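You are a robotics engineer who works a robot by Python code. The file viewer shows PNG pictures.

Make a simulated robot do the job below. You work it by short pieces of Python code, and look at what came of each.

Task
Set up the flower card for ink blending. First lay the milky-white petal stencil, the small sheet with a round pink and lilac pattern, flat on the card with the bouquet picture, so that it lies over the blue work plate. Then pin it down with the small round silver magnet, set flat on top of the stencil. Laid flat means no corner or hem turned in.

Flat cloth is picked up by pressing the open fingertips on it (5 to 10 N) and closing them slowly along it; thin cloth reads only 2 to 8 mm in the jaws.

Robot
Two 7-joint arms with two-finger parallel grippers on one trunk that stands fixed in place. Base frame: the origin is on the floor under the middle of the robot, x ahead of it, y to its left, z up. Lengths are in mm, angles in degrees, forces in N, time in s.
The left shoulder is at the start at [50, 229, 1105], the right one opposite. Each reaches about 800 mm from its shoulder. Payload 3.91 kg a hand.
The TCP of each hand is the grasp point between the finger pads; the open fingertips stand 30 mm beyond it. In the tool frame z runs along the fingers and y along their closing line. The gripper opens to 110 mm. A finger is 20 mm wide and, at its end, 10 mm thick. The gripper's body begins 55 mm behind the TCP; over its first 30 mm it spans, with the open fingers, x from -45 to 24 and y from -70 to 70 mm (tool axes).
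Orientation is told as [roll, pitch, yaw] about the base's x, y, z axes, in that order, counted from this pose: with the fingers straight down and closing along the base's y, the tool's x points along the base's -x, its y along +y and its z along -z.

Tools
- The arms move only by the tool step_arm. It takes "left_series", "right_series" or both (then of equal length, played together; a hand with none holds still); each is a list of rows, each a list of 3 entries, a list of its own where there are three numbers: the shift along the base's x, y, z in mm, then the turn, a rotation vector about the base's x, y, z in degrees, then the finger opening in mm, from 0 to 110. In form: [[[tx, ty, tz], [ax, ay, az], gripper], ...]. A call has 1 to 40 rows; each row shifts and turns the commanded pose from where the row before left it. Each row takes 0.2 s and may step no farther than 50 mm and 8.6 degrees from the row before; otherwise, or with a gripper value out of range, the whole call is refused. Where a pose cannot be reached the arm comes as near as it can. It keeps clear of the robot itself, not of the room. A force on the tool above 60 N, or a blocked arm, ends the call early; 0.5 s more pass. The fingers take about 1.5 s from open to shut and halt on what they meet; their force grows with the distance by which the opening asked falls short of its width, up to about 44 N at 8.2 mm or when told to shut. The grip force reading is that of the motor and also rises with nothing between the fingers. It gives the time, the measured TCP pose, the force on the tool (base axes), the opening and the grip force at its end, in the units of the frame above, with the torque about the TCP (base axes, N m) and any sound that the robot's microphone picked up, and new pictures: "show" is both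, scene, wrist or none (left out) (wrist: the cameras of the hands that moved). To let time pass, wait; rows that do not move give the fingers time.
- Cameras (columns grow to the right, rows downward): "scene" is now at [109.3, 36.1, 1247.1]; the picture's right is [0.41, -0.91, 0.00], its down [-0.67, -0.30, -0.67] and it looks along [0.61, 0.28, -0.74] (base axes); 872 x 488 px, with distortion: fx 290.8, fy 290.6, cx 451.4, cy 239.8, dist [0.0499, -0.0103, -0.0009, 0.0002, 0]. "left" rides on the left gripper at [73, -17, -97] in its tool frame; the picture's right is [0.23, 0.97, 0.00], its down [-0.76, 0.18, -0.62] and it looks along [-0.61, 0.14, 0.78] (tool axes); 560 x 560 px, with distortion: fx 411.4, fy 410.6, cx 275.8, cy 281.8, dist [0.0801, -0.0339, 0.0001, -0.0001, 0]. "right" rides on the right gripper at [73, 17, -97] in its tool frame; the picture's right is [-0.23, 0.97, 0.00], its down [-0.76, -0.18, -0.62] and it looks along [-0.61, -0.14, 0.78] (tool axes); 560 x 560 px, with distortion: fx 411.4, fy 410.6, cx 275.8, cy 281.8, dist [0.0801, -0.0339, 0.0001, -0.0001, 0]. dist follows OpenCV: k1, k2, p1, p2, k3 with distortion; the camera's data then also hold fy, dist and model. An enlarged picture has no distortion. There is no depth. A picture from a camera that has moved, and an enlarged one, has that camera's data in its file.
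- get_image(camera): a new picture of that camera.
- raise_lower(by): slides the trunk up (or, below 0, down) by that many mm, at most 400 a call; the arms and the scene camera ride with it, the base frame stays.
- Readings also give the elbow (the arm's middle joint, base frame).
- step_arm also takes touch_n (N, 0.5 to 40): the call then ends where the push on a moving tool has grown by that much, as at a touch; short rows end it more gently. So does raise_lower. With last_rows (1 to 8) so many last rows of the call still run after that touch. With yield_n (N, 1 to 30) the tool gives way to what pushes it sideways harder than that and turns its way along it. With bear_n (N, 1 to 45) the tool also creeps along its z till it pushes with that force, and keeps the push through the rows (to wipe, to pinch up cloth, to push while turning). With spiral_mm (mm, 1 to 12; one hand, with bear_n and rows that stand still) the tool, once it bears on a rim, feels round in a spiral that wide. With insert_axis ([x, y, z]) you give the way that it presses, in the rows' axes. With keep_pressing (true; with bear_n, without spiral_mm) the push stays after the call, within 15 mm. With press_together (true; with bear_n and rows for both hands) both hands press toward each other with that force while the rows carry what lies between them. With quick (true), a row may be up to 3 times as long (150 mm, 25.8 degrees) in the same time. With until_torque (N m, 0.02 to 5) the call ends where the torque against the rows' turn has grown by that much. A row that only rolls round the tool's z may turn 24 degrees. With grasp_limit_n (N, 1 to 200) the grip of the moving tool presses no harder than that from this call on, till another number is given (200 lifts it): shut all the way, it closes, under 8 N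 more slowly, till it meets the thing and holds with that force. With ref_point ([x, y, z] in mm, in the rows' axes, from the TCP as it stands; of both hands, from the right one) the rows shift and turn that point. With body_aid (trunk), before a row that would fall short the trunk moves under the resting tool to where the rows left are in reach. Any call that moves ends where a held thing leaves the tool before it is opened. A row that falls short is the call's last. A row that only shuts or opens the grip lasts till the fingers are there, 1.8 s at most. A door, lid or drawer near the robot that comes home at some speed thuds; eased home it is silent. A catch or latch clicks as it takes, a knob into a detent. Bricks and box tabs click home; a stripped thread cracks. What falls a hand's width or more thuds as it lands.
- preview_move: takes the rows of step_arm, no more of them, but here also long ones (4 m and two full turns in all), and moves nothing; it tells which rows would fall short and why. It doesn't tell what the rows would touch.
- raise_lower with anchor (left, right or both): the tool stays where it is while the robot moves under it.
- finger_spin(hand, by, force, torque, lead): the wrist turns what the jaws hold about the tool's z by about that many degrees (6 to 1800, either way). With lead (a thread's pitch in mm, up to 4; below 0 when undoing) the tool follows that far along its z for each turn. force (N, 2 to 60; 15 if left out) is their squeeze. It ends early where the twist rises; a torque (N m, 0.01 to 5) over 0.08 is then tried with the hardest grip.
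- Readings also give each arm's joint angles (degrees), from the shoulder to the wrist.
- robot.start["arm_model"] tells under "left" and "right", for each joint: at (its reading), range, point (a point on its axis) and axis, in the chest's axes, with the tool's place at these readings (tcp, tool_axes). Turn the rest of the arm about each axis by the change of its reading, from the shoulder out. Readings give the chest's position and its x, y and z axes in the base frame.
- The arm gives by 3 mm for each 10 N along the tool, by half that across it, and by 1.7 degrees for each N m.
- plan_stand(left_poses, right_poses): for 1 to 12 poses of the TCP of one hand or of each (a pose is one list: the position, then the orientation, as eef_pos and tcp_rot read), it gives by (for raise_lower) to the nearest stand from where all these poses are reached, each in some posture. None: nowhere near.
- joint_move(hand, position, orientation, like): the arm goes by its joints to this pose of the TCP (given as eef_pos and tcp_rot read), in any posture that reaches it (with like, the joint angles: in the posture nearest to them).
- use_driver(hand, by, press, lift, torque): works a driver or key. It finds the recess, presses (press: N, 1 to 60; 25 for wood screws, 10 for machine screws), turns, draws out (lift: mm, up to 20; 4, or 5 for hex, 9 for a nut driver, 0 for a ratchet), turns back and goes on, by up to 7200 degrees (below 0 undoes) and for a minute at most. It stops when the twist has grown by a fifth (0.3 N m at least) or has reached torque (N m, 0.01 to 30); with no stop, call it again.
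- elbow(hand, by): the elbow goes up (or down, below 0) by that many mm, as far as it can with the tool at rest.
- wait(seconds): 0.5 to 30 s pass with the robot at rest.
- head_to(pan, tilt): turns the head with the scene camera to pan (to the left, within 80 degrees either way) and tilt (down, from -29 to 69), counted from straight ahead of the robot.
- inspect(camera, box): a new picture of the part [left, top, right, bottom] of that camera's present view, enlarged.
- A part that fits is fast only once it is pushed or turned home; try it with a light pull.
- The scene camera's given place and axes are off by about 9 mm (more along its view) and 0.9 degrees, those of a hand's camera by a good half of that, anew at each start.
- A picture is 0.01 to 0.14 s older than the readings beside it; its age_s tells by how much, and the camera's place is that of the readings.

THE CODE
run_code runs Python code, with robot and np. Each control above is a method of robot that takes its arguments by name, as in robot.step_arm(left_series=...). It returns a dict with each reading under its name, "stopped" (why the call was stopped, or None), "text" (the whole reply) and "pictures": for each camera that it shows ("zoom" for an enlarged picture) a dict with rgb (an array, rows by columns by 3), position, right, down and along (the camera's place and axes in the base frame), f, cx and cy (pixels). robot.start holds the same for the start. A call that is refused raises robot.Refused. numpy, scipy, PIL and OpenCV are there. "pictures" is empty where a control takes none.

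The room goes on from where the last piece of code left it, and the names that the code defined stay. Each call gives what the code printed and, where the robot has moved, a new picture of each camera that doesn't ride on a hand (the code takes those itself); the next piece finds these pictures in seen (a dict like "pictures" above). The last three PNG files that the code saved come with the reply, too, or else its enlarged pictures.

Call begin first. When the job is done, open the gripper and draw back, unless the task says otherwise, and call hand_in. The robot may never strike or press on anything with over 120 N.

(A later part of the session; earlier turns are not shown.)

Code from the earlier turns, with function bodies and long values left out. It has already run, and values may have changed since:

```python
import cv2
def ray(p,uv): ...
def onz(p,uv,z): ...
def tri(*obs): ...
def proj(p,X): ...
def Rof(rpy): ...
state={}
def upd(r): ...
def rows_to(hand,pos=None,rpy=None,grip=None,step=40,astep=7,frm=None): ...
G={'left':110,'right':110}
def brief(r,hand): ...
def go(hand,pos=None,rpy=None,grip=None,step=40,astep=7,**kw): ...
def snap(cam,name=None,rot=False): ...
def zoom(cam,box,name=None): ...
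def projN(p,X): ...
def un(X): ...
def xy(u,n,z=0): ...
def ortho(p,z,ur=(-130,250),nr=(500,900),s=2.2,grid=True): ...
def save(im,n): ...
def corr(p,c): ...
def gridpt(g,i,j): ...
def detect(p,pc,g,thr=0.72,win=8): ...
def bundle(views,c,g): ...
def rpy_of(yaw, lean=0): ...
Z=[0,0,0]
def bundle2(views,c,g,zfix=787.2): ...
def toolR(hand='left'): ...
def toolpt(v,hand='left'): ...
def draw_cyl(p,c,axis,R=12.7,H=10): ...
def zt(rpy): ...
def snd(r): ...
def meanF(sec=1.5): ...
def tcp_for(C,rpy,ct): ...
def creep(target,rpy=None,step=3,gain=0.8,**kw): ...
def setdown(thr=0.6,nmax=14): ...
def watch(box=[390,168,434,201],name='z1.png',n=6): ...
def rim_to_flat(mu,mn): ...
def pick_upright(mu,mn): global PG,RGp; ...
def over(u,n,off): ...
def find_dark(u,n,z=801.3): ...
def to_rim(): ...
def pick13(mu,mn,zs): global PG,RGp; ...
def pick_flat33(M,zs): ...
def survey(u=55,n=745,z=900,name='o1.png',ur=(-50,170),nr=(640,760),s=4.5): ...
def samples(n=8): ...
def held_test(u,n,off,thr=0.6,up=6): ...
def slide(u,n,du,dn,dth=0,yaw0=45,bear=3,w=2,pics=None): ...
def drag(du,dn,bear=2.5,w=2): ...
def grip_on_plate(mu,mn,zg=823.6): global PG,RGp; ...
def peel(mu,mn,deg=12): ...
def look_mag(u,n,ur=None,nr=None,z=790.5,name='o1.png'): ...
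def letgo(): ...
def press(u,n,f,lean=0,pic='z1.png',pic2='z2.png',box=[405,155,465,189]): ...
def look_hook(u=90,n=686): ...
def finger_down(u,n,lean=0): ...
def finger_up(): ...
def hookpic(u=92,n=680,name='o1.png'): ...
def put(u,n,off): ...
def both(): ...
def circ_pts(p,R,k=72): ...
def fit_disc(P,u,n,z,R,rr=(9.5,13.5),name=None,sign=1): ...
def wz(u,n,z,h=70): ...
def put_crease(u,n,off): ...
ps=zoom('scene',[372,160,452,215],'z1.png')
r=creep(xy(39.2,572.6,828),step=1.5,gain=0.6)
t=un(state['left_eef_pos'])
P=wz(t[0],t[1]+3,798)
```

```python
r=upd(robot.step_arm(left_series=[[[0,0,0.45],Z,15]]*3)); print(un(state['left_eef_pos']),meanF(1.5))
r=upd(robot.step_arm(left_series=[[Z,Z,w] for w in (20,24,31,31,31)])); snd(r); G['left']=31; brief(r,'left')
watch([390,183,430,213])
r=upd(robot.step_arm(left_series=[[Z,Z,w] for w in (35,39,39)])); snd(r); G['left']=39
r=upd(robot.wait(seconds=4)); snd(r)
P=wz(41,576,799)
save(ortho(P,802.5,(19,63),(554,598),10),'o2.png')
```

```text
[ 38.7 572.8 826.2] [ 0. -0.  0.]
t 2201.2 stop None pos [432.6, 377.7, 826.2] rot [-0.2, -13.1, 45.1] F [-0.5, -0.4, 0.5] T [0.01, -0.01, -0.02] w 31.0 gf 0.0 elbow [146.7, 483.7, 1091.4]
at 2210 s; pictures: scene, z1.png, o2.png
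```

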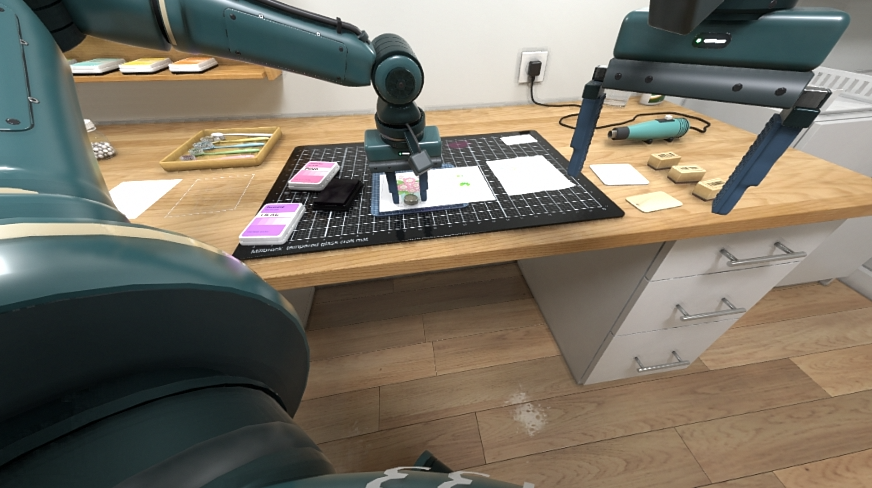

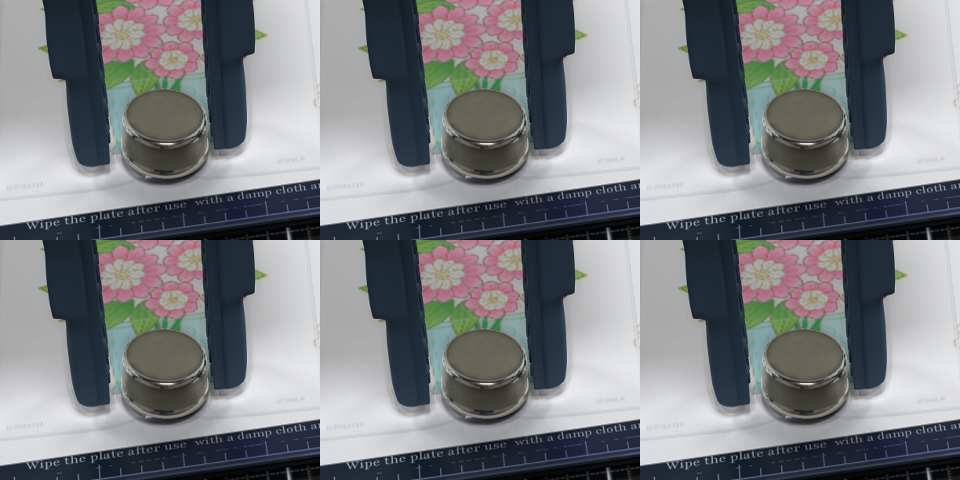

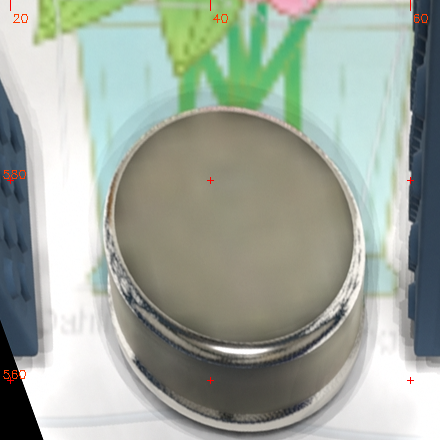

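```python
p1=fit_disc(P,42.4,575.4,802.5,11.8,rr=(10.8,12.5),name='o1.png')
r=upd(robot.step_arm(left_series=[[Z,Z,w] for w in (44,50,56,56)])); snd(r); G['left']=56
r=upd(robot.step_arm(left_series=[[[0,0,4],Z,56]]*5)); snd(r)
r=upd(robot.wait(seconds=3)); snd(r)
P2=wz(42,576,800,h=60)
save(ortho(P2,802.5,(20.4,64.4),(553.4,597.4),10),'o2.png')
p2=fit_disc(P2,42.4,575.4,802.5,11.8,rr=(10.6,12.6),name='o3.png')
```

```text
centre [ 42.6 574.9 803. ] lean to +u,+n [6.  1.8] tilt 6.3 rms 0.029 n 107
centre [ 41.6 573.3 803.7] lean to +u,+n [4.4 1. ] tilt 4.5 rms 0.051 n 87
at 2215 s; pictures: scene, o1.png, o2.png, o3.png
```

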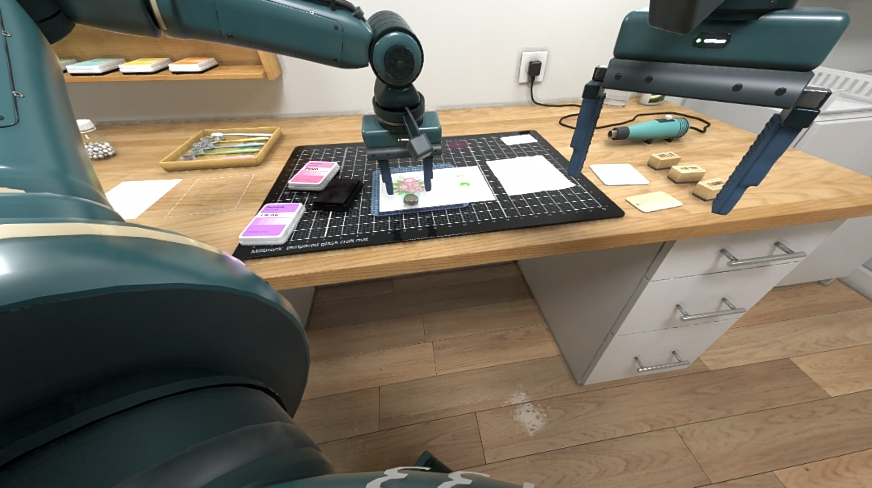

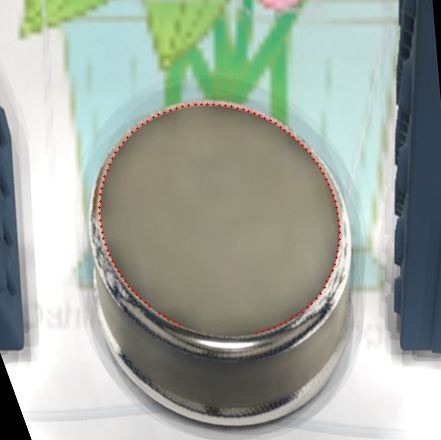

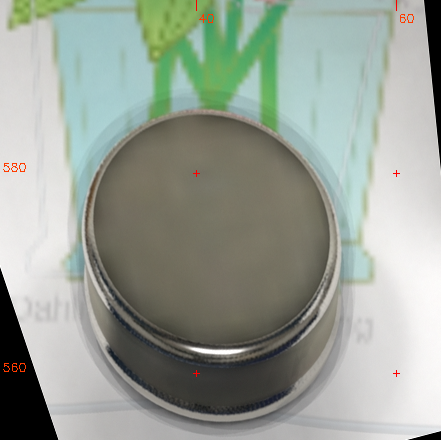

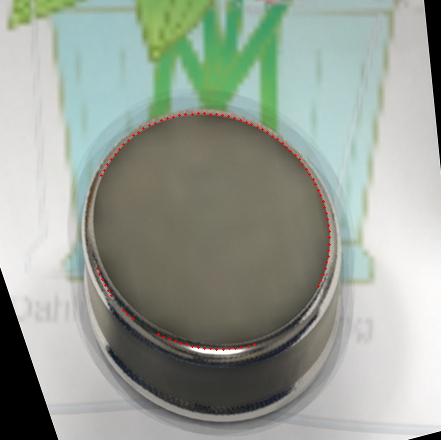

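```python
r=upd(robot.step_arm(left_series=[[[0,0,10],Z,80]]*6)); snd(r); G['left']=80
r=go('left',xy(30,560,960),rpy_of(45,5),grip=110,step=15,astep=3); snd(r)
a=zoom('scene',[368,160,448,215])
for k in range(2):
    r=upd(robot.wait(seconds=30)); snd(r)
b=zoom('scene',[368,160,448,215],'z1.png')
d=np.abs(cv2.GaussianBlur(a['rgb'].astype('f4'),(0,0),2)-cv2.GaussianBlur(b['rgb'].astype('f4'),(0,0),2)).max(2)
print('max diff',d.max(),'share>15',(d>15).mean())
zoom('scene',[230,120,640,260],'z2.png')
save(robot.start['pictures']['scene']['rgb'],'start.png')
print(un(state['left_eef_pos']),state['left_width'],state['right_eef_pos'],state['right_width'])
```

```text
t 2218.3 stop None pos [418.2, 375.1, 961.0] rot [0.0, -4.9, 44.7] F [0.4, 1.2, -0.2] T [0.03, 0.0, 0.02] w 110.0 gf 0.1 elbow [124.8, 471.0, 1125.7]
max diff 23.804642 share>15 0.0007417628996100446
[ 30.5 561.4 961. ] 110.0 [412.8, 50.9, 967.9] 110.0
at 2278 s; pictures: scene, z1.png, z2.png, start.png
```

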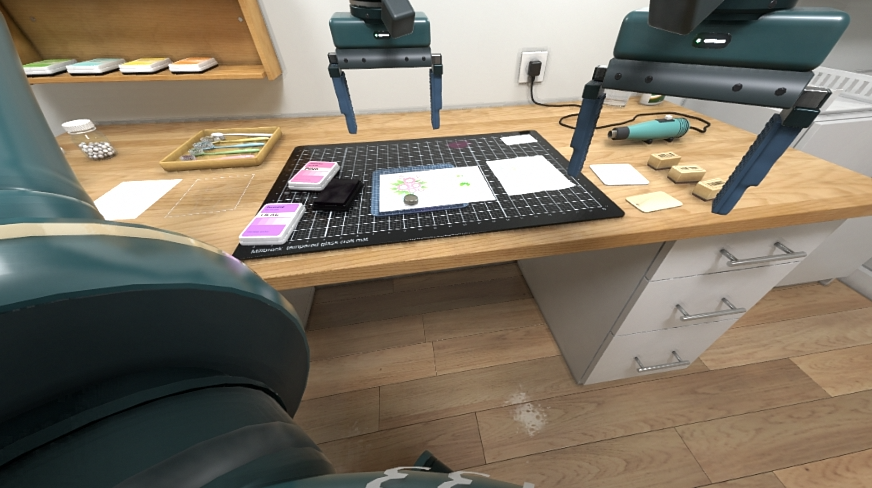

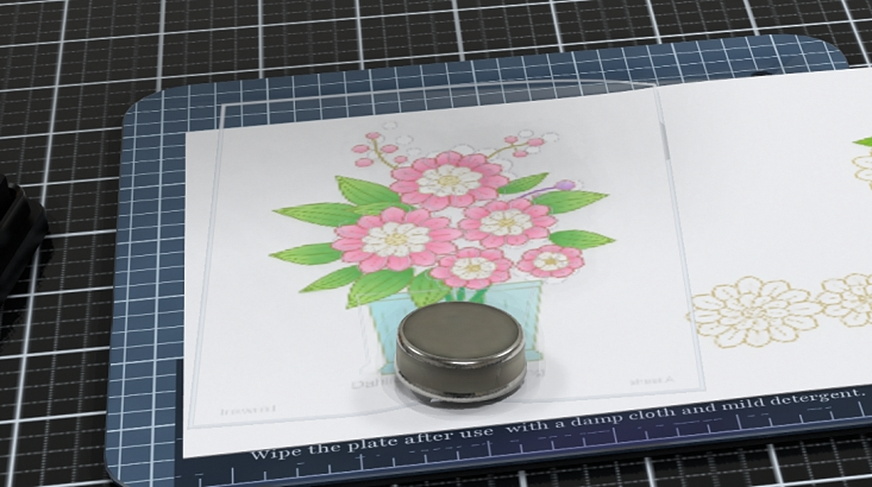

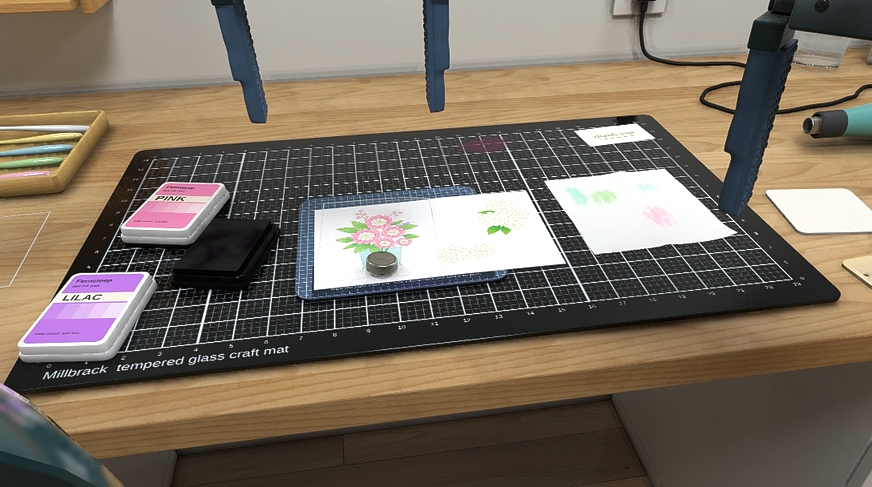

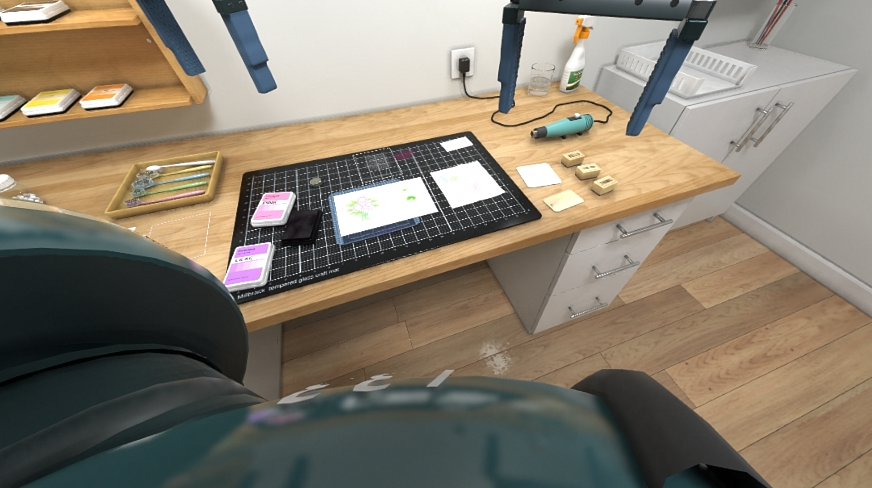

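```python
from PIL import Image
r1 = robot.get_image(camera="scene")
Image.fromarray(r1["pictures"]["scene"]["rgb"]).save("final_scene.png")
r2 = robot.get_image(camera="left")
Image.fromarray(r2["pictures"]["left"]["rgb"]).save("final_left.png")
print(r2["text"][:1500])
```

```text
taken
at 2278 s; pictures: final_scene.png, final_left.png
```

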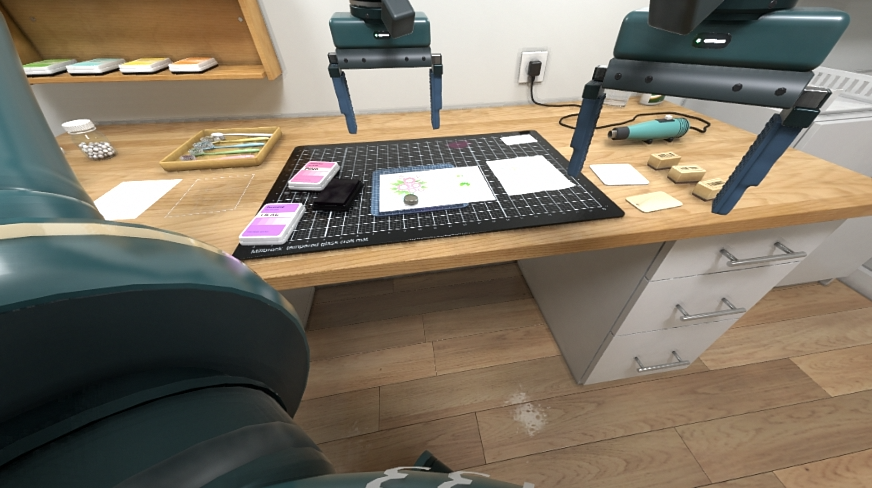

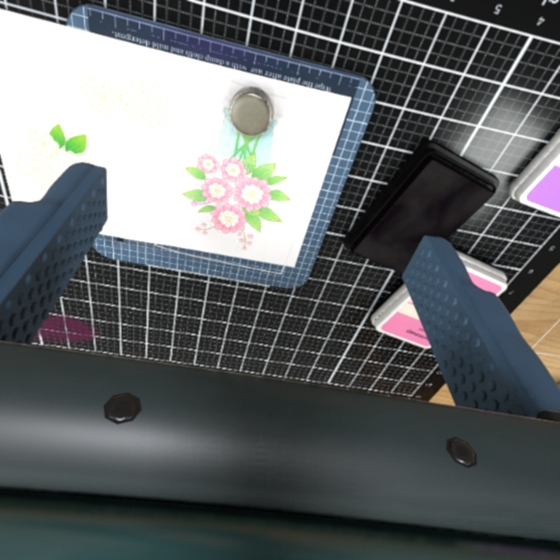

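Request:
hand_in()

```text
Handed in.
```

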